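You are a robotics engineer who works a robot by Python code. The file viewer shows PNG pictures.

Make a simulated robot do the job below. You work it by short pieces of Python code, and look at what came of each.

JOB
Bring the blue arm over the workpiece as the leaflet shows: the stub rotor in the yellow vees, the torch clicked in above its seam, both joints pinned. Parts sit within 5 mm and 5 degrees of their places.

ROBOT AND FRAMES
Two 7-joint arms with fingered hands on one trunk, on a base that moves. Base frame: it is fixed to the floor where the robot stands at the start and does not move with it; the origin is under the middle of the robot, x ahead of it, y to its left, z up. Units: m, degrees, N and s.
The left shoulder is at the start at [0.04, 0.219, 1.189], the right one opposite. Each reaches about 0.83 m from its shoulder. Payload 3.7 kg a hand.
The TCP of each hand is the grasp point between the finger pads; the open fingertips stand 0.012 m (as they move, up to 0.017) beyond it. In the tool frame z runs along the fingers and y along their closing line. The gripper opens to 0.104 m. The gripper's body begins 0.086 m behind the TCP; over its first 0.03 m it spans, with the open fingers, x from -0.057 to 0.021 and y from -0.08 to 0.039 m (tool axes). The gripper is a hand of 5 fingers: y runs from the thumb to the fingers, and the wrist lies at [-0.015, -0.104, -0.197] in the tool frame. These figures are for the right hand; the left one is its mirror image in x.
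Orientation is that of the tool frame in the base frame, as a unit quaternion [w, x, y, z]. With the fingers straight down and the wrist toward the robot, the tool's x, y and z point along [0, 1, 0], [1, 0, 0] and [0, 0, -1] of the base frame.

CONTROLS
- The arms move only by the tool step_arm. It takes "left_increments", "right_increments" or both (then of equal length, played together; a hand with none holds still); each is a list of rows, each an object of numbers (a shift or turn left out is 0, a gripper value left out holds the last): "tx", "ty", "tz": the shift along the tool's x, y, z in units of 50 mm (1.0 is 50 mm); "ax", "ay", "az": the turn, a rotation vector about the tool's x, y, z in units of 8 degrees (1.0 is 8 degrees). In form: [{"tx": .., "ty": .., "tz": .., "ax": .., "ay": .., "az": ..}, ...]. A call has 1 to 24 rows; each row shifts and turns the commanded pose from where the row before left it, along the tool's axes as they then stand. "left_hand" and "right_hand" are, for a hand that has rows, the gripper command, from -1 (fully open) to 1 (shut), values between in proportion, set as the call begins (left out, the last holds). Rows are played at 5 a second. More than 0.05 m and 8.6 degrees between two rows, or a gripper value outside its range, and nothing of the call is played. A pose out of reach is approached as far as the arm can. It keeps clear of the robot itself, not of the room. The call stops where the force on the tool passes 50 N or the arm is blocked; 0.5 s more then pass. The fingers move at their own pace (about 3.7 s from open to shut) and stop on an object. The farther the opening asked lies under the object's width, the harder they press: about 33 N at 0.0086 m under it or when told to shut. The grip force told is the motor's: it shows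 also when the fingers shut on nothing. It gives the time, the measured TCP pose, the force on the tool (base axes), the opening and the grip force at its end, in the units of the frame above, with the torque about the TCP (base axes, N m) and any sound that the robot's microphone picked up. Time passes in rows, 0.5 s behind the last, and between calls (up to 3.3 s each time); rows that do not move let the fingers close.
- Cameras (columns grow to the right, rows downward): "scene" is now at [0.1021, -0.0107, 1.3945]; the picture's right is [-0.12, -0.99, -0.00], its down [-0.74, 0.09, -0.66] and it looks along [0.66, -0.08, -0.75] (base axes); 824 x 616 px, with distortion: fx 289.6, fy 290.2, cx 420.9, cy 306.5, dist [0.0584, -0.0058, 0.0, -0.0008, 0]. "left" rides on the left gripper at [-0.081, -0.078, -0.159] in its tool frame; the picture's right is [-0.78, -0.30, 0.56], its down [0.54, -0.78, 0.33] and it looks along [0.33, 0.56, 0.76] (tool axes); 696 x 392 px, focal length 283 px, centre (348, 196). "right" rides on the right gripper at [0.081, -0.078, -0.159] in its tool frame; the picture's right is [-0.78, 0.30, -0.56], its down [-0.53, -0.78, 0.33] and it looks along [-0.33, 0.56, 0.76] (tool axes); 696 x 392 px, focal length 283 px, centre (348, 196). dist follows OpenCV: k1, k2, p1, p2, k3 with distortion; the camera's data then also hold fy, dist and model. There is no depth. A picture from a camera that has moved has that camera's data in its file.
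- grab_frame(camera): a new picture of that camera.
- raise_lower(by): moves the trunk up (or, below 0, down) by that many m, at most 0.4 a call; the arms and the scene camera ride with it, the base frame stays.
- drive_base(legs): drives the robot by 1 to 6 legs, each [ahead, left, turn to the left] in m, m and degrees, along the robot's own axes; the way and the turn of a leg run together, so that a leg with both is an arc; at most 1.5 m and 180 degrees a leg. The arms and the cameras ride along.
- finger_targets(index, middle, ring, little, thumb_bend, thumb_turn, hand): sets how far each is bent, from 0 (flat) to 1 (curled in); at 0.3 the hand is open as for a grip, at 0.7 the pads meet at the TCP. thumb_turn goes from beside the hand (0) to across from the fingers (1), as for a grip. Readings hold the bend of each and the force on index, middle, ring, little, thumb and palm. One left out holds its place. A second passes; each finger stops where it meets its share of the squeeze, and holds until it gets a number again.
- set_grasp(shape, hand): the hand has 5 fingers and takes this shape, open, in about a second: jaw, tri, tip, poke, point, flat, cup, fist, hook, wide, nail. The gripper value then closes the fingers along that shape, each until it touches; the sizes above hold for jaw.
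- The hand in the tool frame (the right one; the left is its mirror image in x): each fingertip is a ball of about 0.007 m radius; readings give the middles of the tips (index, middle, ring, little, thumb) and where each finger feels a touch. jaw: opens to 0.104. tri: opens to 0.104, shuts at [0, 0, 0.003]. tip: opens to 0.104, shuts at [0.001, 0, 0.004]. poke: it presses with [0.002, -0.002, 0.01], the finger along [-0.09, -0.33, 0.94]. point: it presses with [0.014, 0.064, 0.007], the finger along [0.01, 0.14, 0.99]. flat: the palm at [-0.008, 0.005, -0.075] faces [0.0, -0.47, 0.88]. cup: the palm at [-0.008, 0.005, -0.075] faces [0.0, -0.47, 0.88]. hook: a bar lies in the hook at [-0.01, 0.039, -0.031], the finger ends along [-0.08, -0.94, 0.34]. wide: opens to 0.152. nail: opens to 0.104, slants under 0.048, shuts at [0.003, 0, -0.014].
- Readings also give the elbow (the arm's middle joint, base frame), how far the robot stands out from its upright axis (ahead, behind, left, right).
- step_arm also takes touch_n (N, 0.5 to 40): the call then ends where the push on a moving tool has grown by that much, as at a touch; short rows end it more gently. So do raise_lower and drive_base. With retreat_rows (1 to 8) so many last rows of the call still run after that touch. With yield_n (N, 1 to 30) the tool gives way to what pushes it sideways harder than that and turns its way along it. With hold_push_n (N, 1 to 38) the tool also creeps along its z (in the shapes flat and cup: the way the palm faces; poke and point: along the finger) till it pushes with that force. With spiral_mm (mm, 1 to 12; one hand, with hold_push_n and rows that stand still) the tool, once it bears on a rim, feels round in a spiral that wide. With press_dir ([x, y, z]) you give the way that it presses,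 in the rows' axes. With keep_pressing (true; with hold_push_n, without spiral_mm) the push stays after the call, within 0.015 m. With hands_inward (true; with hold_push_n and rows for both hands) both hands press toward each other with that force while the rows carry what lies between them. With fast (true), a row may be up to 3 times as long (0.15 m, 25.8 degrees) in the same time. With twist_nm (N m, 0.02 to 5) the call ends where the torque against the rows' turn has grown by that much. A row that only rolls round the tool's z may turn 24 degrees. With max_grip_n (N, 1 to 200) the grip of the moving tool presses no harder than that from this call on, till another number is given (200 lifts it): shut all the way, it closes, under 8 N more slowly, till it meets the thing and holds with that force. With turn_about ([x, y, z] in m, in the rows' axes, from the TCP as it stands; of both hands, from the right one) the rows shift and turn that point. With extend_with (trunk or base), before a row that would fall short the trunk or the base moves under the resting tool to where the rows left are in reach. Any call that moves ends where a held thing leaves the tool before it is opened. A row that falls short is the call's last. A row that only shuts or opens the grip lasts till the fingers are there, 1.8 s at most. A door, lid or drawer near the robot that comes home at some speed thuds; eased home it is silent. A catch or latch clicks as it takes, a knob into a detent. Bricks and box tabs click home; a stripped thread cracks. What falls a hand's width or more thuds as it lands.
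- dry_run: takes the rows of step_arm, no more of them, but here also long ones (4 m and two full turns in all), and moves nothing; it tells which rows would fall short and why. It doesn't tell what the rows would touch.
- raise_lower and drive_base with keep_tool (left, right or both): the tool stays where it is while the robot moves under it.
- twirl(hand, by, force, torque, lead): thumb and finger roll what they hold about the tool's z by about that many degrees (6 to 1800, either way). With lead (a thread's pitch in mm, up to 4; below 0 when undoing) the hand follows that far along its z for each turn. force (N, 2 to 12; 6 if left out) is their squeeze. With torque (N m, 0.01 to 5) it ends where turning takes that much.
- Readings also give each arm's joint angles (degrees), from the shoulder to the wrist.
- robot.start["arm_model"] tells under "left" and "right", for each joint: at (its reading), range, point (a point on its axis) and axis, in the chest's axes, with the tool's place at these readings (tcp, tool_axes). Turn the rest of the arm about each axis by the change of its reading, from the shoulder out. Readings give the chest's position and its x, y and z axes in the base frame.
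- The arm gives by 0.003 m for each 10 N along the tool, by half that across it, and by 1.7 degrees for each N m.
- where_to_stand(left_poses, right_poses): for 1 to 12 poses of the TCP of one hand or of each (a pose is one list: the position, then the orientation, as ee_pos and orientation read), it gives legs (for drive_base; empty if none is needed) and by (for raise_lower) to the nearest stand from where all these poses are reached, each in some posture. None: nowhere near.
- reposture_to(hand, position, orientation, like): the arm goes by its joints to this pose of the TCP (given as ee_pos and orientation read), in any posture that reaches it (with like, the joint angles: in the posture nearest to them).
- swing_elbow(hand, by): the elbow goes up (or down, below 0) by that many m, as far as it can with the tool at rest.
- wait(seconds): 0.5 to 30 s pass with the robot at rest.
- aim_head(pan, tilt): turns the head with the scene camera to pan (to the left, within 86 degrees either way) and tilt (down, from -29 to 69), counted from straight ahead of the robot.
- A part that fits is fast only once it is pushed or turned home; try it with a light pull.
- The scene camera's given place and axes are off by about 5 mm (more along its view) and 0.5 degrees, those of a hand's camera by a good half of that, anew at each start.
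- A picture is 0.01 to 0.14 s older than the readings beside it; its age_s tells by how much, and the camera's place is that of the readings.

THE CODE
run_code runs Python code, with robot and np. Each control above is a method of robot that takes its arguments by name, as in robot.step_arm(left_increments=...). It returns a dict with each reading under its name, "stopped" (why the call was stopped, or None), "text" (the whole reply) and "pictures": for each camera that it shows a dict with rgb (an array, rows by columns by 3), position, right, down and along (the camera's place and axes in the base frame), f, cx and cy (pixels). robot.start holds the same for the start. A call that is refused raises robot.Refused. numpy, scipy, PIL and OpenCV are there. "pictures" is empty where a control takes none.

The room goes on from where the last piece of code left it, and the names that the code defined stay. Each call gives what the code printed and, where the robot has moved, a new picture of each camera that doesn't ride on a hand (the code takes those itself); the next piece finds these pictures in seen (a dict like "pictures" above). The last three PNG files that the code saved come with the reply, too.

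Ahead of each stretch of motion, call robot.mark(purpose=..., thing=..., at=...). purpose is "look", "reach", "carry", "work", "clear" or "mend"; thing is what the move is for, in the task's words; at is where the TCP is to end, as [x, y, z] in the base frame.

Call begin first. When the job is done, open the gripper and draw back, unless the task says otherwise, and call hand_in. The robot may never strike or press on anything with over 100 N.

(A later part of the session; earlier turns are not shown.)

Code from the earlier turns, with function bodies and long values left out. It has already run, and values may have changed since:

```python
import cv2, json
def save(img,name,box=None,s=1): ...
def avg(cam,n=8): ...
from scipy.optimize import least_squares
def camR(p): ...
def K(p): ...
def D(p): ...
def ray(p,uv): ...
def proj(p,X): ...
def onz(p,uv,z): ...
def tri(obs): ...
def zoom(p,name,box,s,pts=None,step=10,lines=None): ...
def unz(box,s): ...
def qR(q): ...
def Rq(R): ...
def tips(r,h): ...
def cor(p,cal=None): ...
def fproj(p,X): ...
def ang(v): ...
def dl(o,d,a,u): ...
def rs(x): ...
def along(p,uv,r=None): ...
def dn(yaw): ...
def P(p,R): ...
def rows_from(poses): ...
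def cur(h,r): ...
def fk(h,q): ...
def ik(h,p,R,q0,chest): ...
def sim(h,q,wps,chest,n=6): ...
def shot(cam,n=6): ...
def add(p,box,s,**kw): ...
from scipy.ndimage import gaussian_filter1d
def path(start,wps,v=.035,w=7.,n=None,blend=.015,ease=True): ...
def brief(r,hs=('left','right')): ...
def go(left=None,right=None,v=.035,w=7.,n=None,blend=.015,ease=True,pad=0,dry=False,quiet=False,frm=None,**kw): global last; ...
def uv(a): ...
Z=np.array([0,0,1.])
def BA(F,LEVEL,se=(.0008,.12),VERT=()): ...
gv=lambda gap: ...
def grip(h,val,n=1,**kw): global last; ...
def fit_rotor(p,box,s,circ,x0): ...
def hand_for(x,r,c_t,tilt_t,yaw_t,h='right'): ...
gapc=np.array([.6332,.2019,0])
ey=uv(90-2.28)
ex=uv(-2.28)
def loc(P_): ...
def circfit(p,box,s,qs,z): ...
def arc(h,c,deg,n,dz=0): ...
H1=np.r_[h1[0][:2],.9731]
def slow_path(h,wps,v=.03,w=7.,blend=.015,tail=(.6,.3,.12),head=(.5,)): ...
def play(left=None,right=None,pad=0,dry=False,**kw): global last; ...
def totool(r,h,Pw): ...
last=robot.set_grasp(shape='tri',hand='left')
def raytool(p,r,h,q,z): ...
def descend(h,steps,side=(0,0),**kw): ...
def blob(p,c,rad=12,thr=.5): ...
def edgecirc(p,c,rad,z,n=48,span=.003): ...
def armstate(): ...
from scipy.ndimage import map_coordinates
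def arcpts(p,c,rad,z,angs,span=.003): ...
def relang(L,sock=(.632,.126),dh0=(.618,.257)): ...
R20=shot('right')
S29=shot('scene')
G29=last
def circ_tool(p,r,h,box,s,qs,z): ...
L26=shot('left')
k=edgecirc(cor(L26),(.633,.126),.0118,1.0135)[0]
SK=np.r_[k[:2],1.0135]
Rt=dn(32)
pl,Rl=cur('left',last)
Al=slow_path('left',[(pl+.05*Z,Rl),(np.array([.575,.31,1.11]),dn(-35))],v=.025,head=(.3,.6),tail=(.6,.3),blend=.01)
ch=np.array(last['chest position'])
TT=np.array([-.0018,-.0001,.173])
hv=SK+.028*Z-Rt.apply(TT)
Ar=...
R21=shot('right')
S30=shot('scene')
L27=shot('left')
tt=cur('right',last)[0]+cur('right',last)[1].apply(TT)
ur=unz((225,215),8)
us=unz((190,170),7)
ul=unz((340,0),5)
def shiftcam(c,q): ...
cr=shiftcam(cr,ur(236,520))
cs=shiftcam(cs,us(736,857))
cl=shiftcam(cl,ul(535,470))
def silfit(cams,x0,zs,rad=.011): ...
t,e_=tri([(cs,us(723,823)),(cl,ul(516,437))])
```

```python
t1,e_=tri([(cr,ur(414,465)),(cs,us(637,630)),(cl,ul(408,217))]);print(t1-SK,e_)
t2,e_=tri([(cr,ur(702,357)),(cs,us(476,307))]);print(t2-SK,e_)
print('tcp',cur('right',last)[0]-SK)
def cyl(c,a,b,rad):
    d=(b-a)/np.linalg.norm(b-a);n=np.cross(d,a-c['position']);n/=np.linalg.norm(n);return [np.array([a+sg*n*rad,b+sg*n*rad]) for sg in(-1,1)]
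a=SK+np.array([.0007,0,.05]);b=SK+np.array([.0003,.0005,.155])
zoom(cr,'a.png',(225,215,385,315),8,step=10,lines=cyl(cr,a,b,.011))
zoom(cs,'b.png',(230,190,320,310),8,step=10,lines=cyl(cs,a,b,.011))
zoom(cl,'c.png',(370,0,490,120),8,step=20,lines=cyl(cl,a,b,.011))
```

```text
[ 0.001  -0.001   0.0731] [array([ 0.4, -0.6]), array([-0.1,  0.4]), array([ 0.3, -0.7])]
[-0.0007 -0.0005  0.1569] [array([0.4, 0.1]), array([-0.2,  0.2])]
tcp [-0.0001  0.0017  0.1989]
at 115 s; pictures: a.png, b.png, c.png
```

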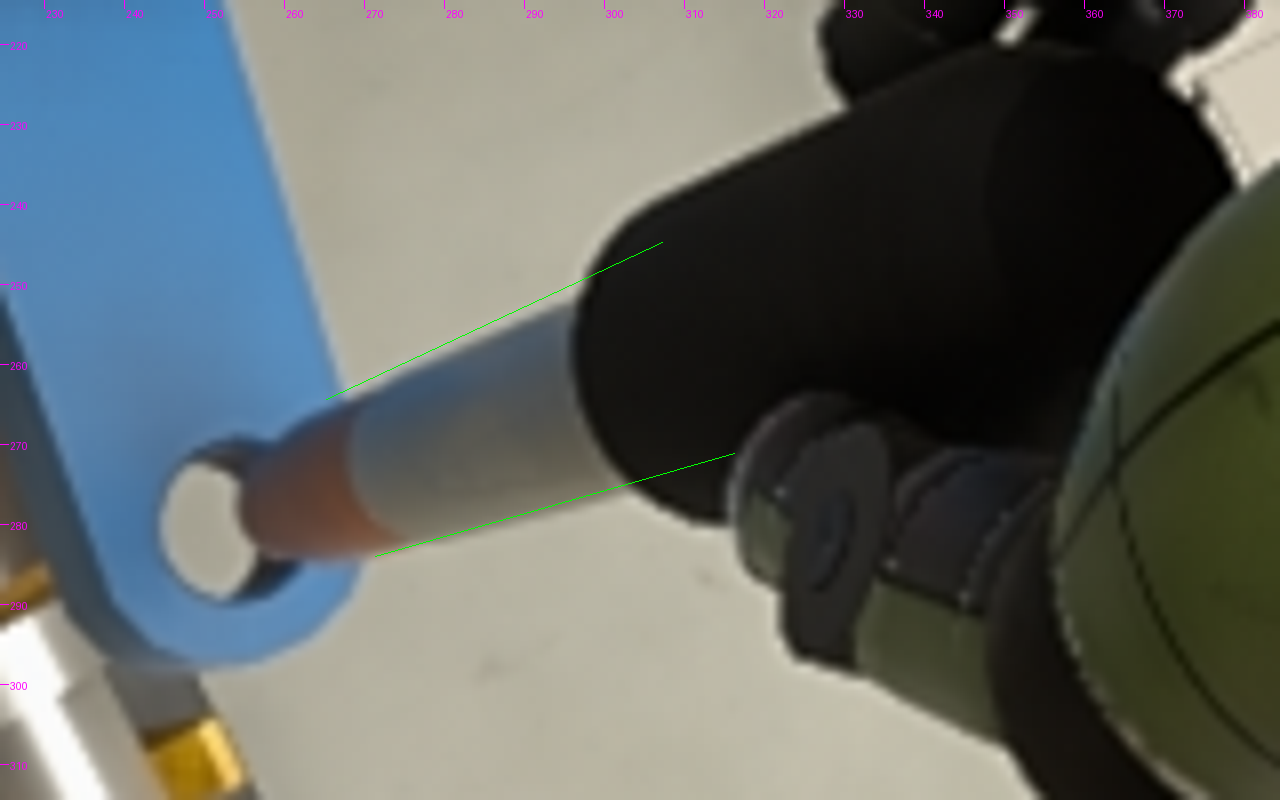

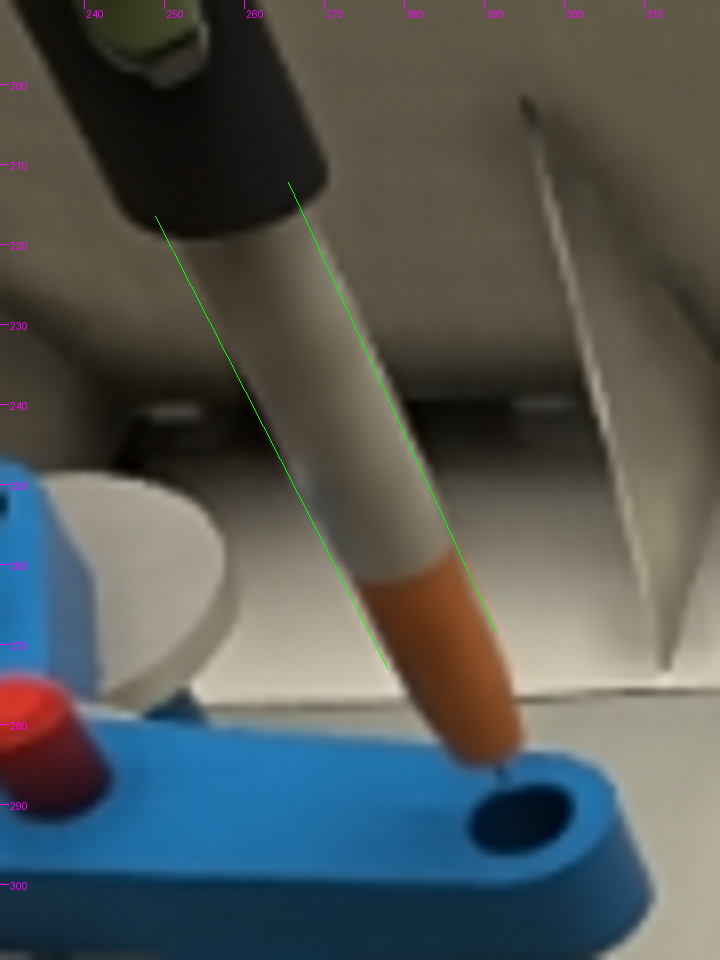

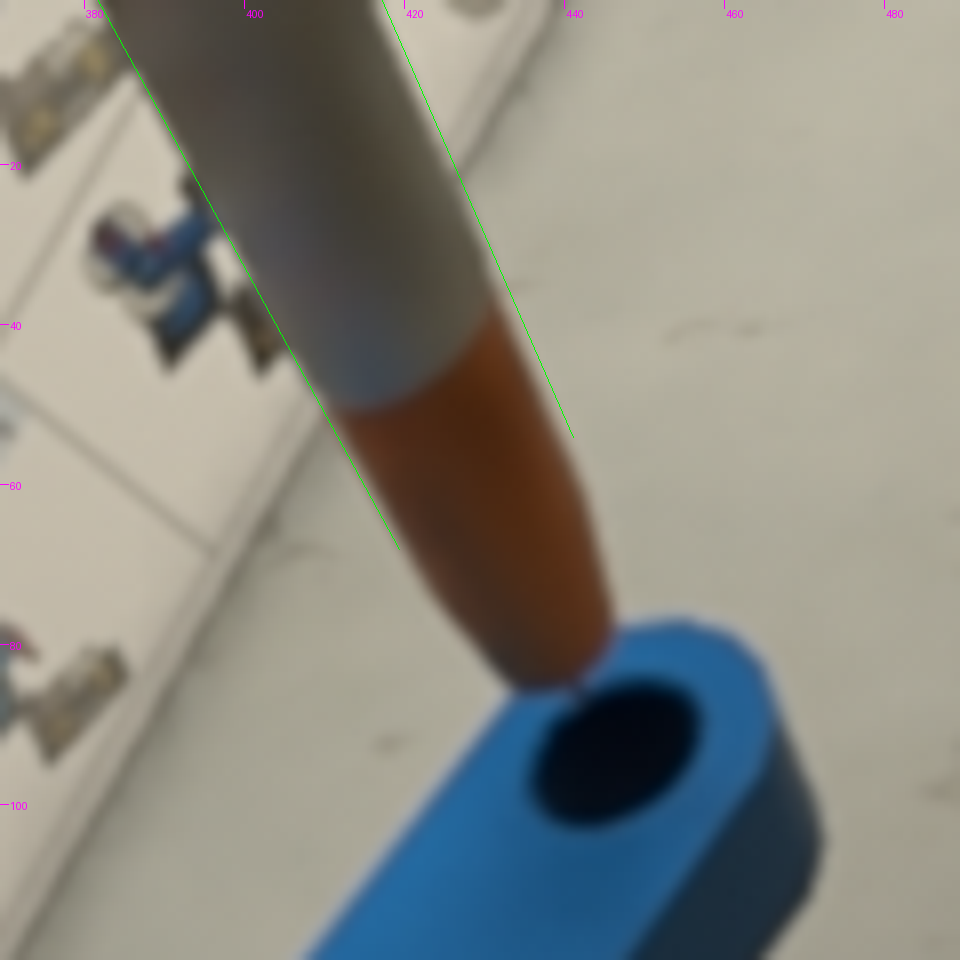

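```python
descend('right',[.003,.006,.007,.007,.007,.007,.007,.008,.01,.01,.011,.011,.011,.009,.006],side=(-.0013,.0006))
R22=shot('right');S31=shot('scene');L28=shot('left')
zoom(cor(R22),'a.png',(225,190,405,315),7,step=10,pts=[SK])
zoom(cor(S31),'b.png',(180,215,350,375),6,step=10,pts=[SK])
zoom(cor(L28),'c.png',(340,0,600,200),5,step=20,pts=[SK])
```

```text
t 120.1 stopped: None
right [0.6306, 0.1297, 1.0937] ypr [32.1  0.   0.2] F [-1.1, -0.5, -3.3] T [0.01, -0.05, 0.01] gap 0.0237 grip 22.2 [10.0, 11.7, 0.0, 0.1, 19.0, 0.0] 
   q [105.9, -4.1, -90.6, 74.9, -102.8, 67.7, -127.7] elbow [0.4714, -0.2209, 1.276]
   ['right_touch: [[0.0059, 0.0139, 0.0034], [-0.008, 0.0164, 0.0031], -, -, [-0.0009, -0.0165, 0.0024]]', "right joints allow a turn about the tool's z of: [50.0, -30.0]"]
at 122 s; pictures: scene, a.png, b.png, c.png
```

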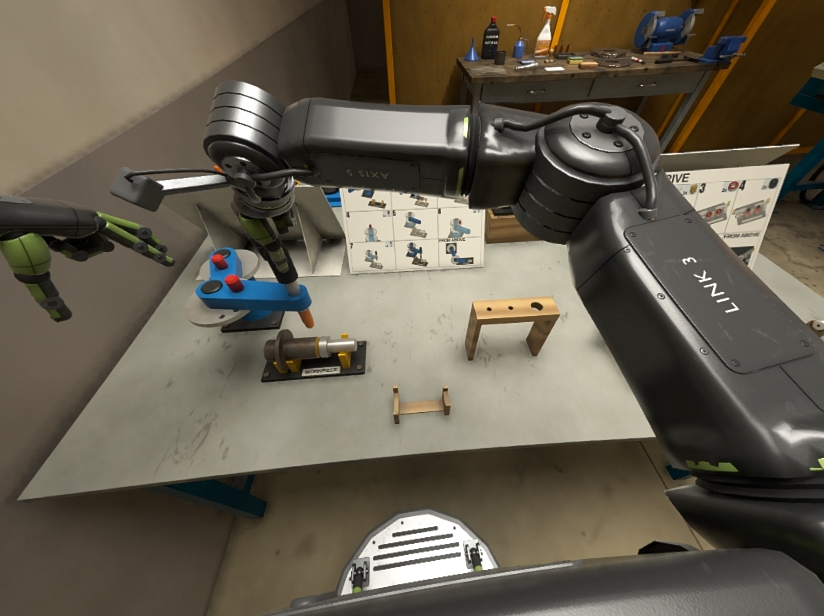

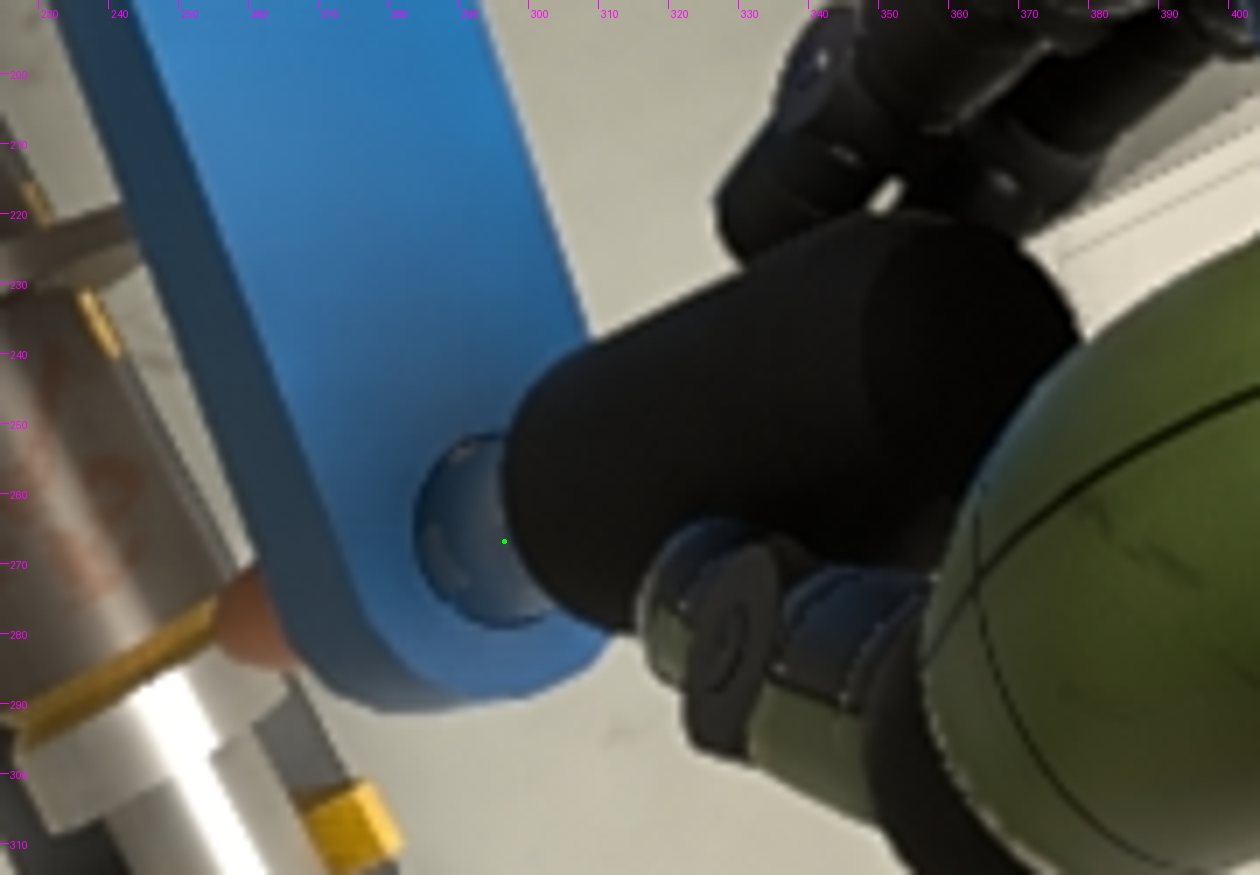

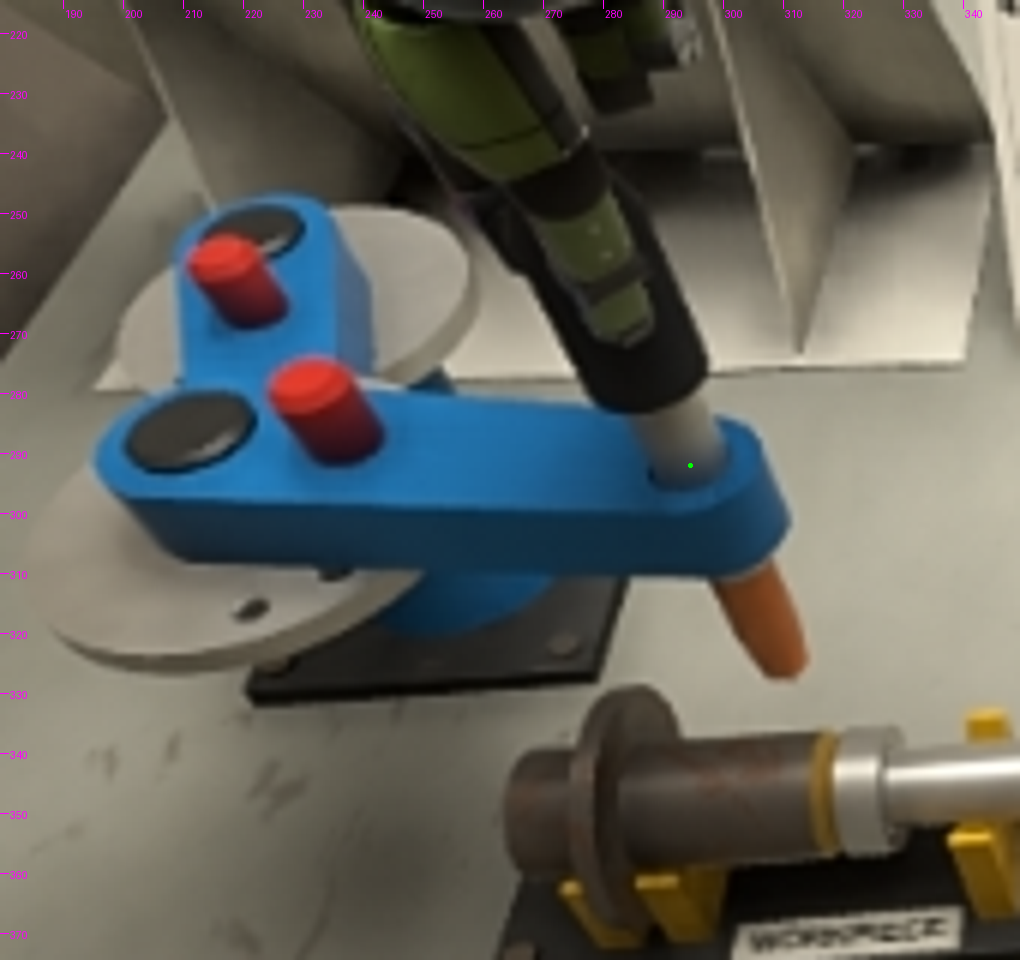

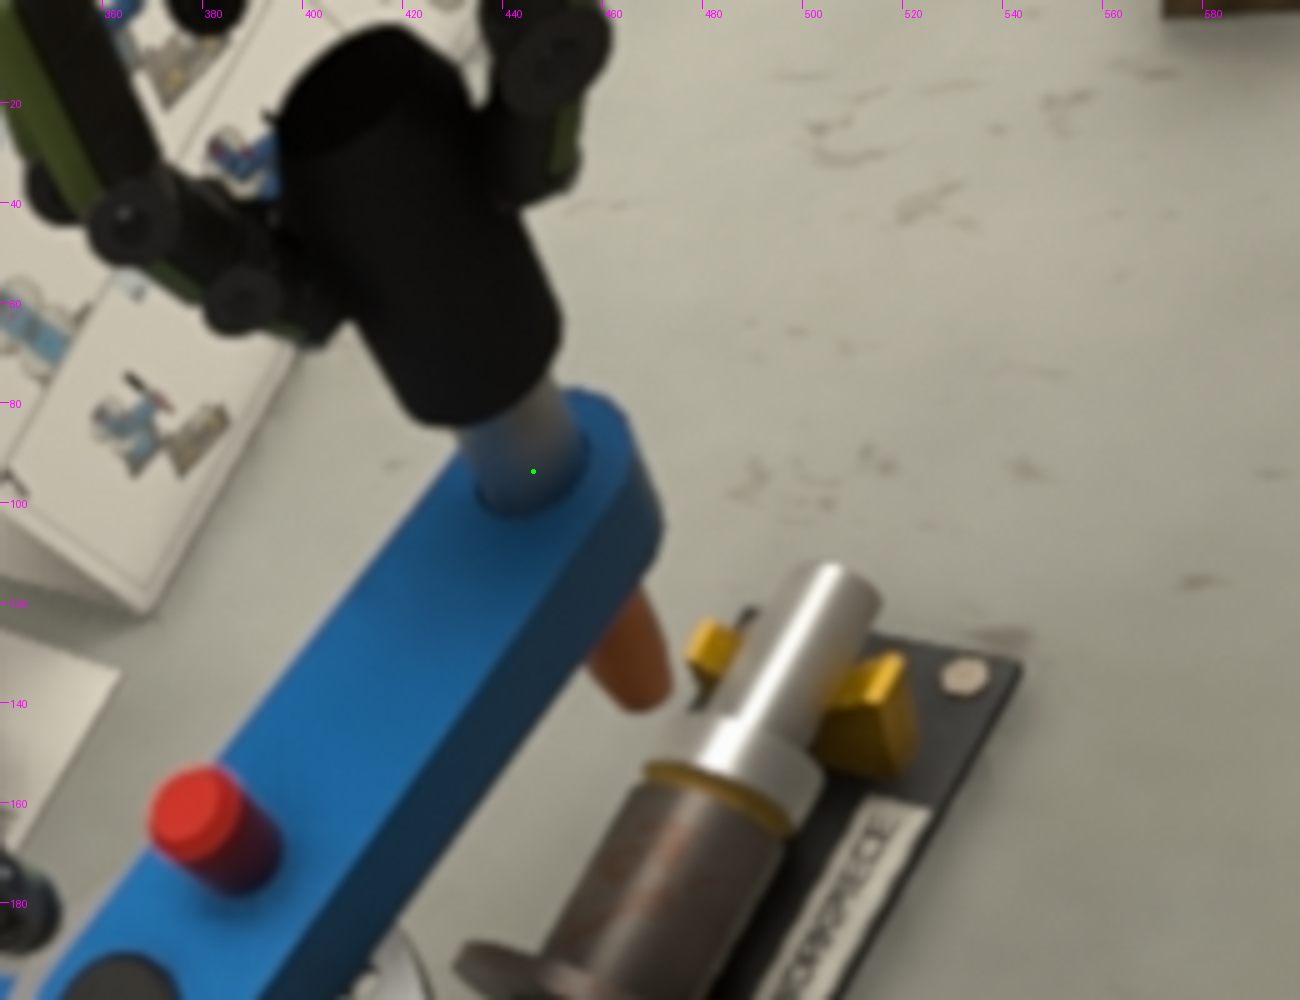

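```python
descend('right',[.005]*6+[.003]*4,side=(0,0),touch_n=7,max_grip_n=32)
print(last['text'][-400:])
L29=shot('left');zoom(cor(L29),'c.png',(380,10,540,190),6,step=20,pts=[SK])
```

```text
t 126.3 stopped: stopped in row 10 (right hand): the force on the tool changed by as much as was asked; the commanded pose now lies on the row's line, as far along as the tool got
right [0.6311, 0.1278, 1.057] ypr [32.2 -0.2  0.1] F [0.3, 1.6, -1.8] T [0.01, 0.03, 0.01] gap 0.0231 grip 31.5 [14.2, 16.2, 0.0, 0.0, 28.2, 0.0] 
   q [102.8, -3.6, -93.5, 77.0, -106.4, 64.9, -124.9] elbow [0.4788, -0.2321, 1.2552]
   ['right_touch: [[0.0067, 0.0138, 0.004], [-0.0098, 0.0168, 0.0024], -, -, [-0.0007, -0.0149, 0.003]]', "right joints allow a turn about the tool's z of: [50.0, -30.0]", 'heard: snap', "stopped in row 10 (right hand): the force on the tool changed by as much as was asked; the commanded pose now lies on the row's line, as far along as the tool got"]
ing: [0.1322, -0.0517, -0.2]
stands out: [0.561, 0.326, 0.596, 0.273]
chest position: [0.1333, -0.0461, 1.1886]
chest axes: [[1.0, 0.0005, -0.0025], [-0.0005, 1.0, -0.0028], [0.0025, 0.0028, 1.0]]
head pan, tilt: [-6.6, 48.4]
heard: snap
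stopped in row 10 (right hand): the force on the tool changed by as much as was asked; the commanded pose now lies on the row's line, as far along as the tool got
at 127 s; pictures: scene, c.png
```

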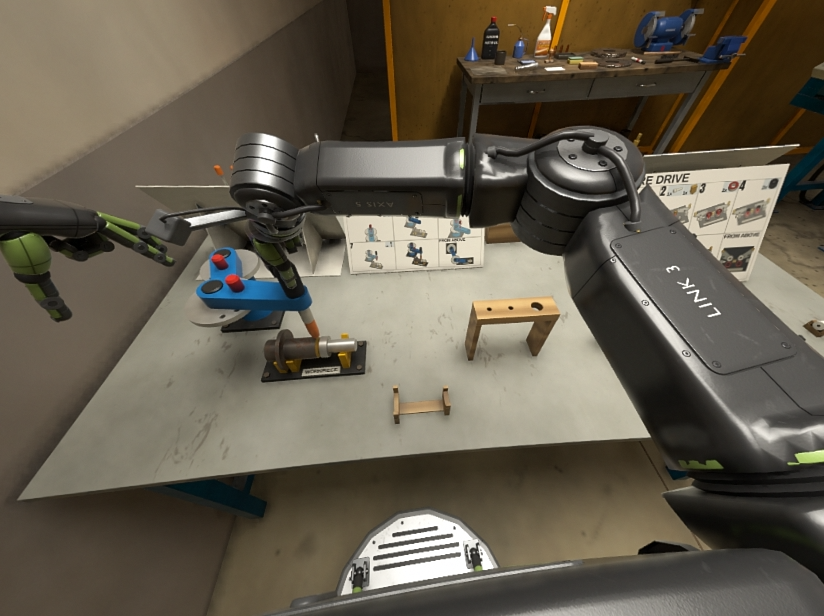

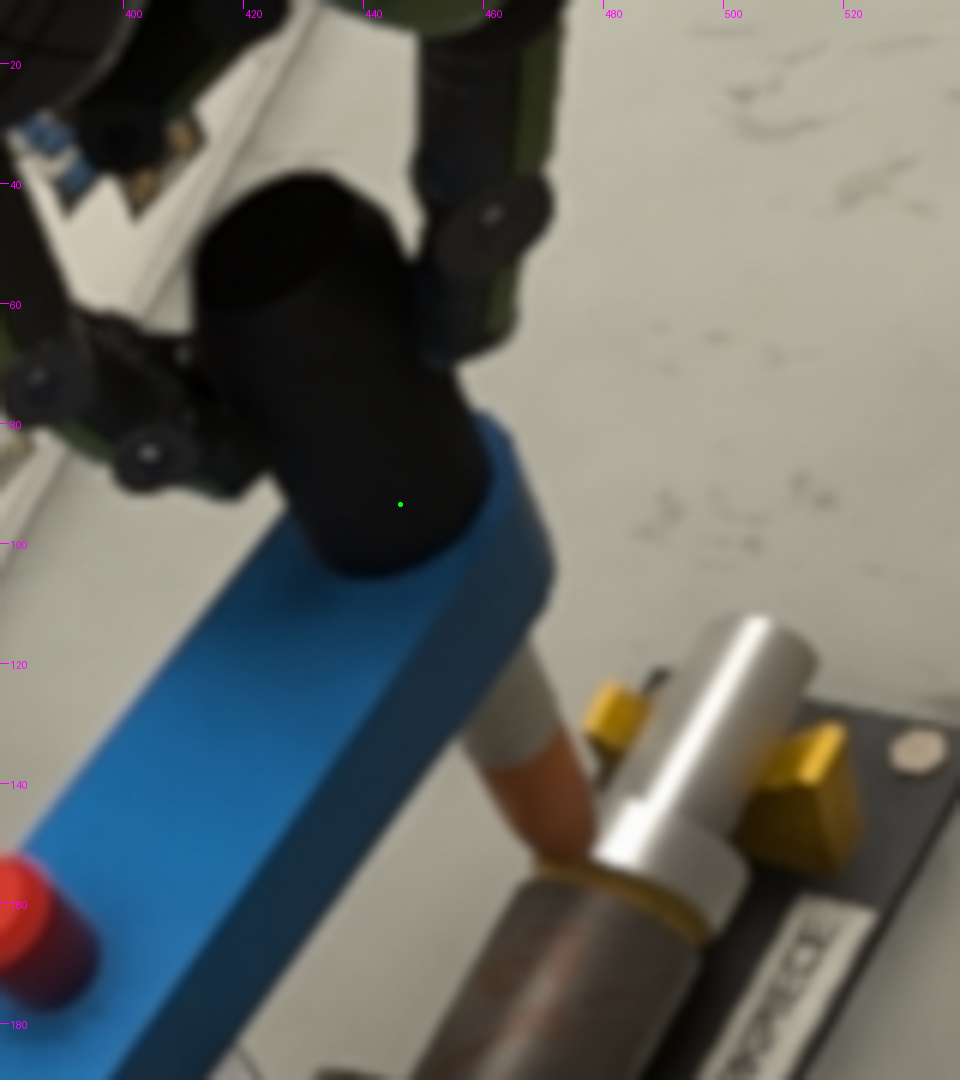

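```python
p,R=cur('right',last)
robot.mark(purpose='work',thing='torch',at=list(map(float,p-.001*Z)))
descend('right',[.003,.003],pad=2)
La=shot('left');za=last['right_ee_pos'][2]
descend('right',[-.003,-.003,-.002],pad=2)
Lb=shot('left')
zoom(cor(La),'a.png',(380,10,540,190),6,step=20,pts=[SK]);zoom(cor(Lb),'b.png',(380,10,540,190),6,step=20,pts=[SK])
```

```text
t 127.9 stopped: None
right [0.6318, 0.1292, 1.0562] ypr [32.  -0.5  0.1] F [0.8, 1.0, 5.8] T [-0.02, 0.01, -0.1] gap 0.0231 grip 31.9 [12.7, 16.9, 0.0, 0.1, 30.3, 0.0] 
   q [102.7, -3.7, -93.6, 77.0, -106.7, 64.7, -124.7] elbow [0.4788, -0.2321, 1.2552]
   ['left_mean force: [-0.08, 0.06, -0.17]', 'right_mean force: [0.26, 0.85, 7.3]', 'right_touch: [[0.0073, 0.0134, 0.0026], [-0.0089, 0.0161, 0.0029], -, -, [-0.001, -0.0158, 0.0018]]', "right joints allow a turn about the tool's z of: [50.0, -30.0]"]
t 129.5 stopped: None
right [0.6314, 0.1297, 1.0558] ypr [32.1 -0.1 -0.3] F [-0.2, -0.6, -8.7] T [0.04, -0.02, -0.08] gap 0.0227 grip 32.0 [11.7, 15.2, 0.0, 0.1, 28.7, 0.0] 
   q [103.0, -3.9, -93.5, 76.8, -106.2, 65.3, -125.0] elbow [0.4789, -0.2279, 1.2576]
   ['left_mean force: [-0.32, -0.34, 0.13]', 'right_mean force: [-0.15, -0.62, -6.95]', 'right_touch: [[0.0077, 0.0148, 0.0032], [-0.0085, 0.0177, 0.0029], -, -, [-0.0014, -0.0153, 0.0015]]', "right joints allow a turn about the tool's z of: [50.0, -30.0]"]
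at 130 s; pictures: scene, a.png, b.png
```

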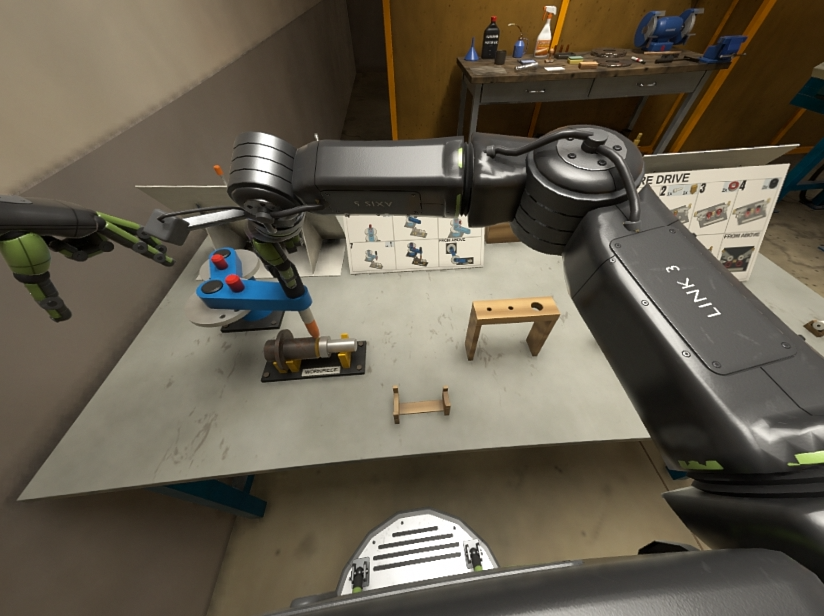

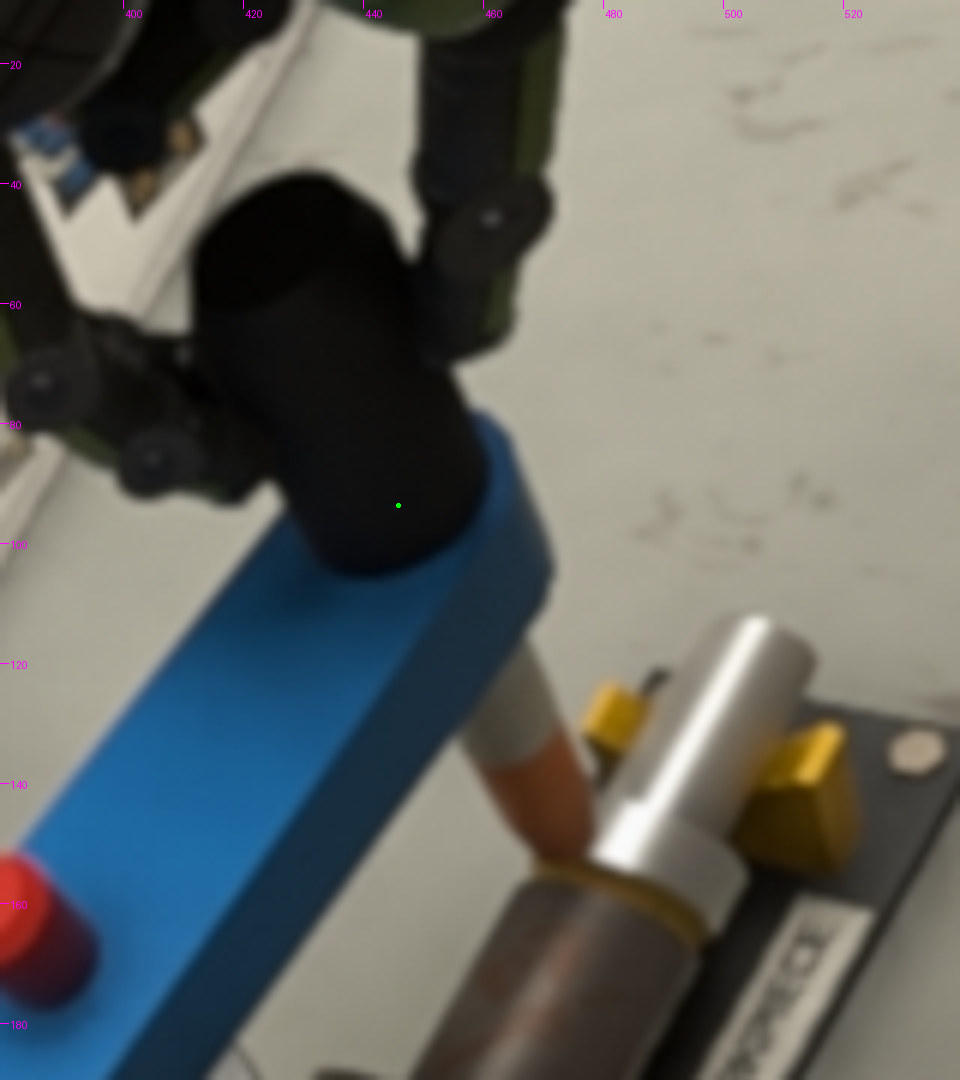

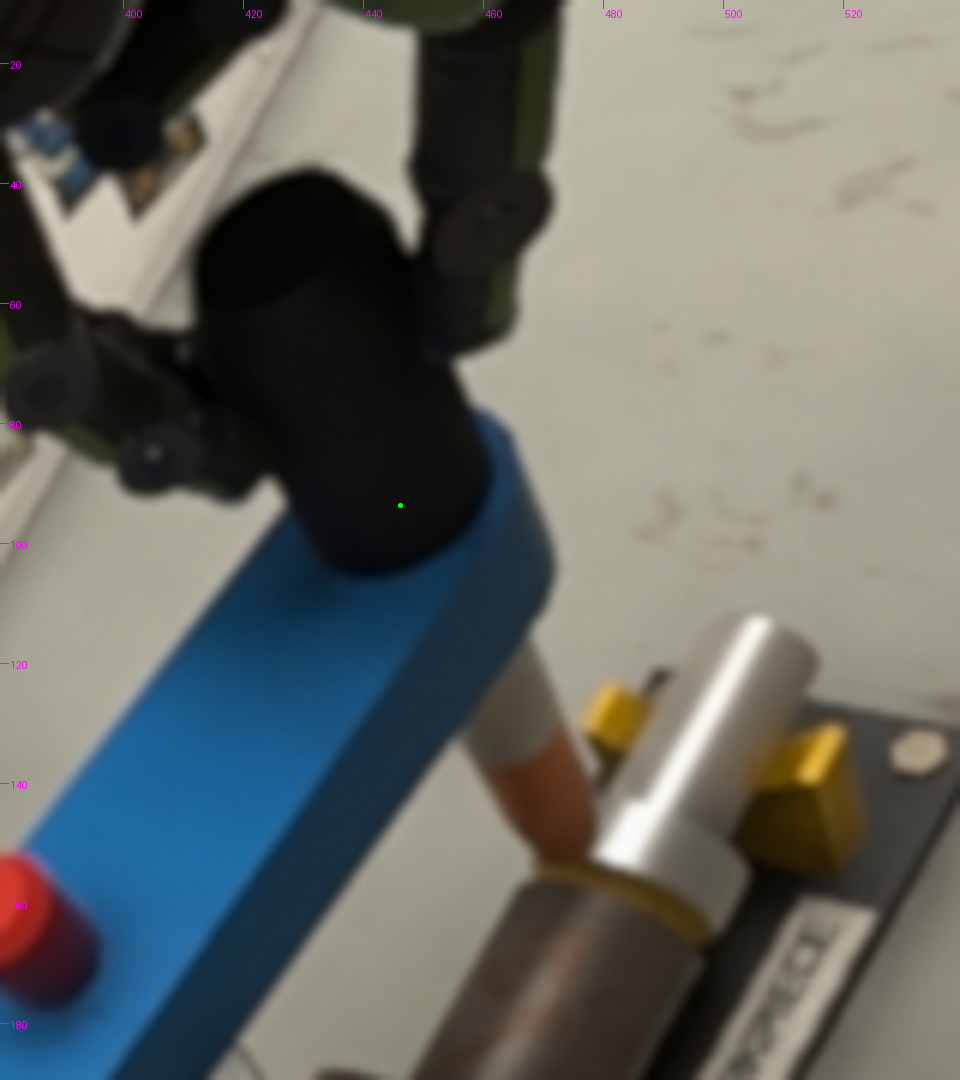

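```python
S32=shot('scene');R23=shot('right')
sm=gapc+.0012*ex-.0757*ey
vl=[np.array([sm+.866*Z,sm+.98*Z])]
zoom(cor(S32),'a.png',(285,295,345,365),14,step=10,lines=vl)
zoom(cor(Lb),'b.png',(440,105,520,185),12,step=10,lines=vl)
zoom(cor(R23),'c.png',(215,190,335,330),7,step=10,lines=vl)
```

```text
at 133 s; pictures: a.png, b.png, c.png
```

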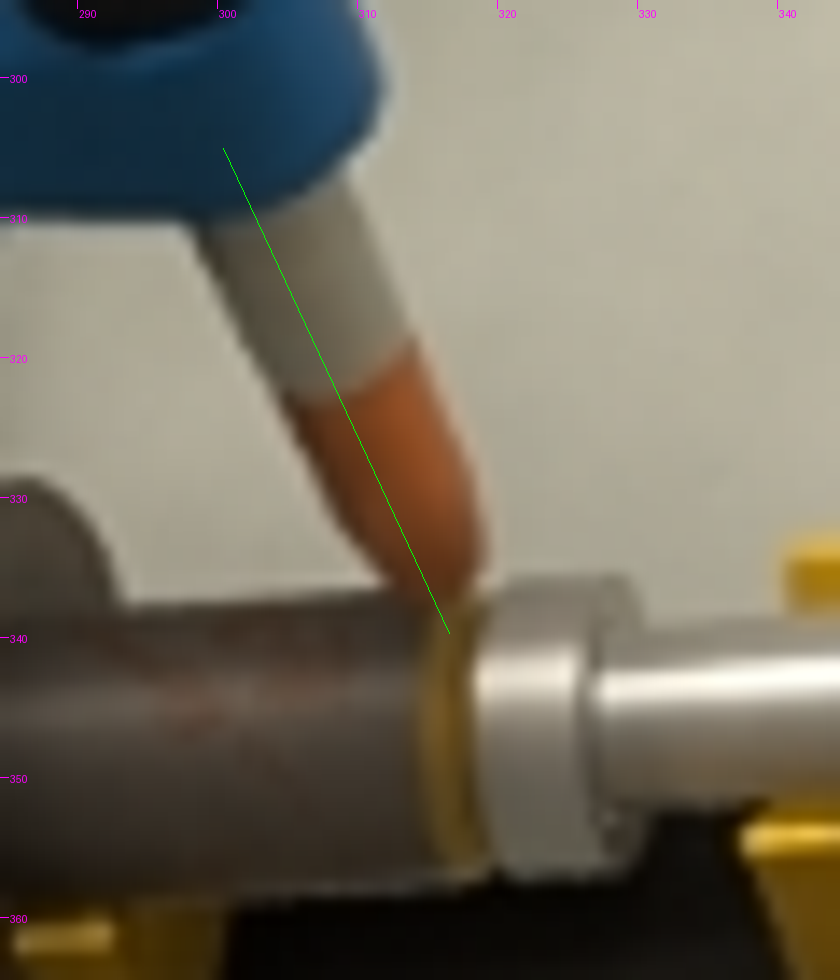

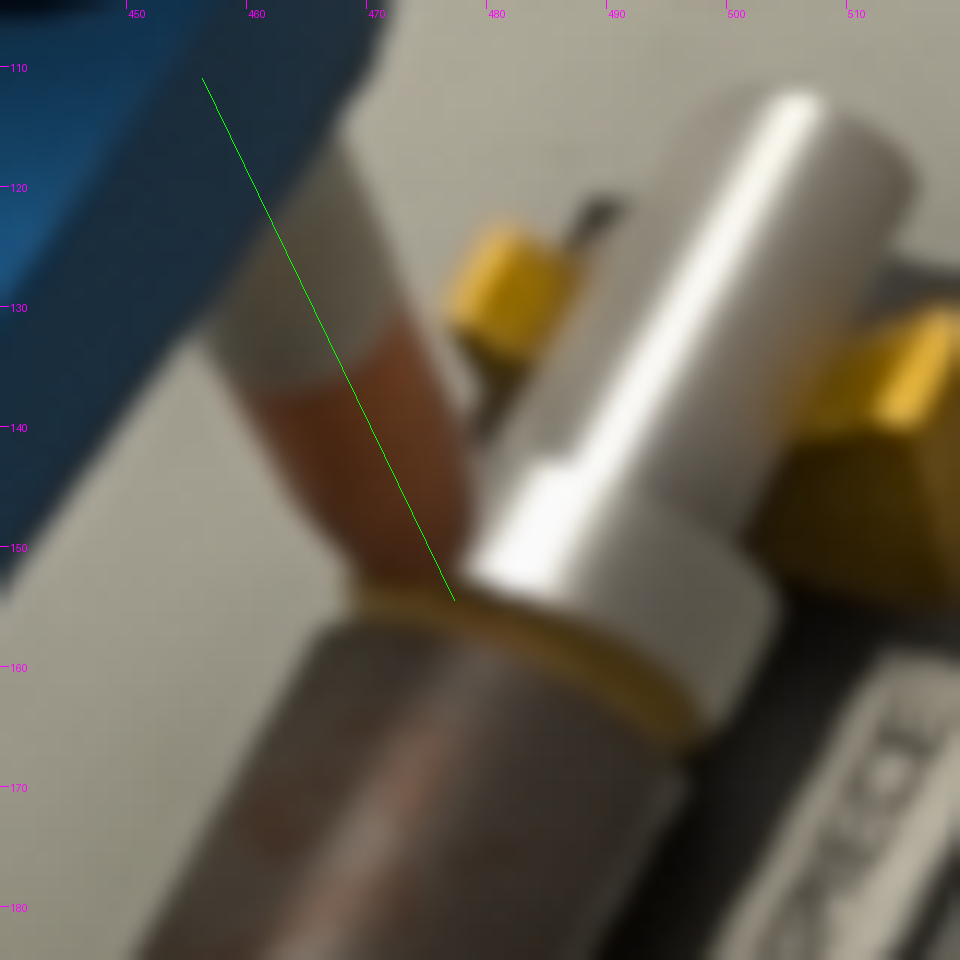

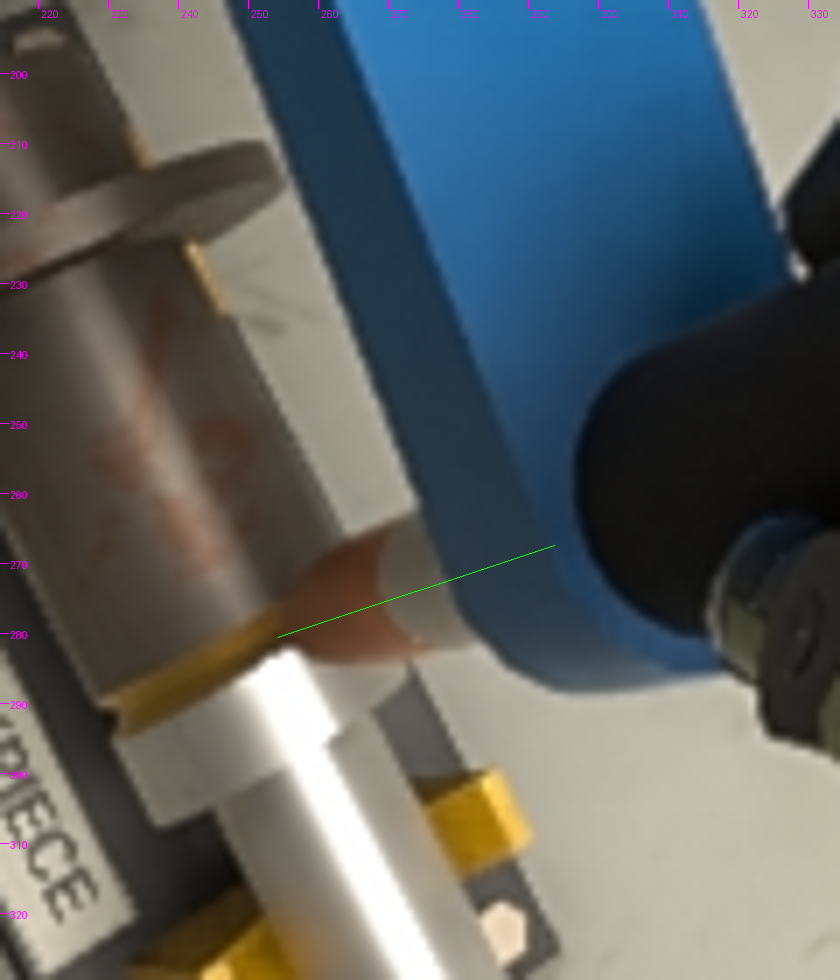

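```python
p,R=cur('right',last);end=np.array([.54,-.17,1.16])
robot.mark(purpose='clear',thing='torch',at=list(map(float,end)))
play(right=[(p,R),(p-.002*Z,R),(p-.003*Z,R)],pad=2,right_hand=-1.)
if last['right_finger_gap']>.045:
    p,R=cur('right',last)
    A=slow_path('right',[(p+.075*Z,R),(end,dn(12))],v=.035,blend=.012,head=(.3,.6),tail=(.6,.3))
    if play(right=A,dry=True):
        play(right=A)
        S33=shot('scene');L30=shot('left')
        zoom(cor(S33),'a.png',(170,225,390,395),6,step=20,pts=[np.r_[H1[:2],1.0],np.array([.6535,.2267,1.0405]),SK+.066*Z])
        zoom(cor(L30),'b.png',(280,10,580,300),4,step=20,lines=vl,pts=[np.r_[H1[:2],1.0],np.array([.6535,.2267,1.0405]),SK+.066*Z])
```

```text
t 134.2 stopped: None
right [0.6315, 0.1298, 1.0563] ypr [32.2 -0.2 -0.1] F [-0.1, 0.0, 1.4] T [0.01, 0.03, 0.04] gap 0.0957 grip 0.0 [0.0, 0.0, 0.0, 0.0, 0.0, 0.1] 
   q [102.9, -3.9, -93.6, 76.8, -106.4, 65.0, -125.0] elbow [0.4802, -0.2263, 1.2566]
   ['left_mean force: [-0.1, -0.28, -0.18]', 'right_mean force: [0.19, 0.32, -0.01]', "right joints allow a turn about the tool's z of: [50.0, -30.0]"]
14 every row is in reach
right fingertips at the last pose, as now bent (base frame): [[0.594, -0.15, 1.156], [0.598, -0.168, 1.155], [0.538, -0.197, 1.217], [0.539, -0.209, 1.223], [0.48, -0.183, 1.158]]
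t 138.1 stopped: None
right [0.54, -0.1704, 1.159] ypr [11.8  0.   0.2] F [0.5, 0.1, -0.3] T [-0.04, 0.02, -0.03] gap 0.1015 grip 0.0 [0.0, 0.1, 0.1, 0.0, 0.1, 0.1] 
   q [118.2, 47.3, -85.4, 124.1, -93.8, 84.9, -113.0] elbow [0.3708, -0.4933, 1.2998]
   ["right joints allow a turn about the tool's z of: [320.0, -40.0]"]
at 139 s; pictures: scene, a.png, b.png
```

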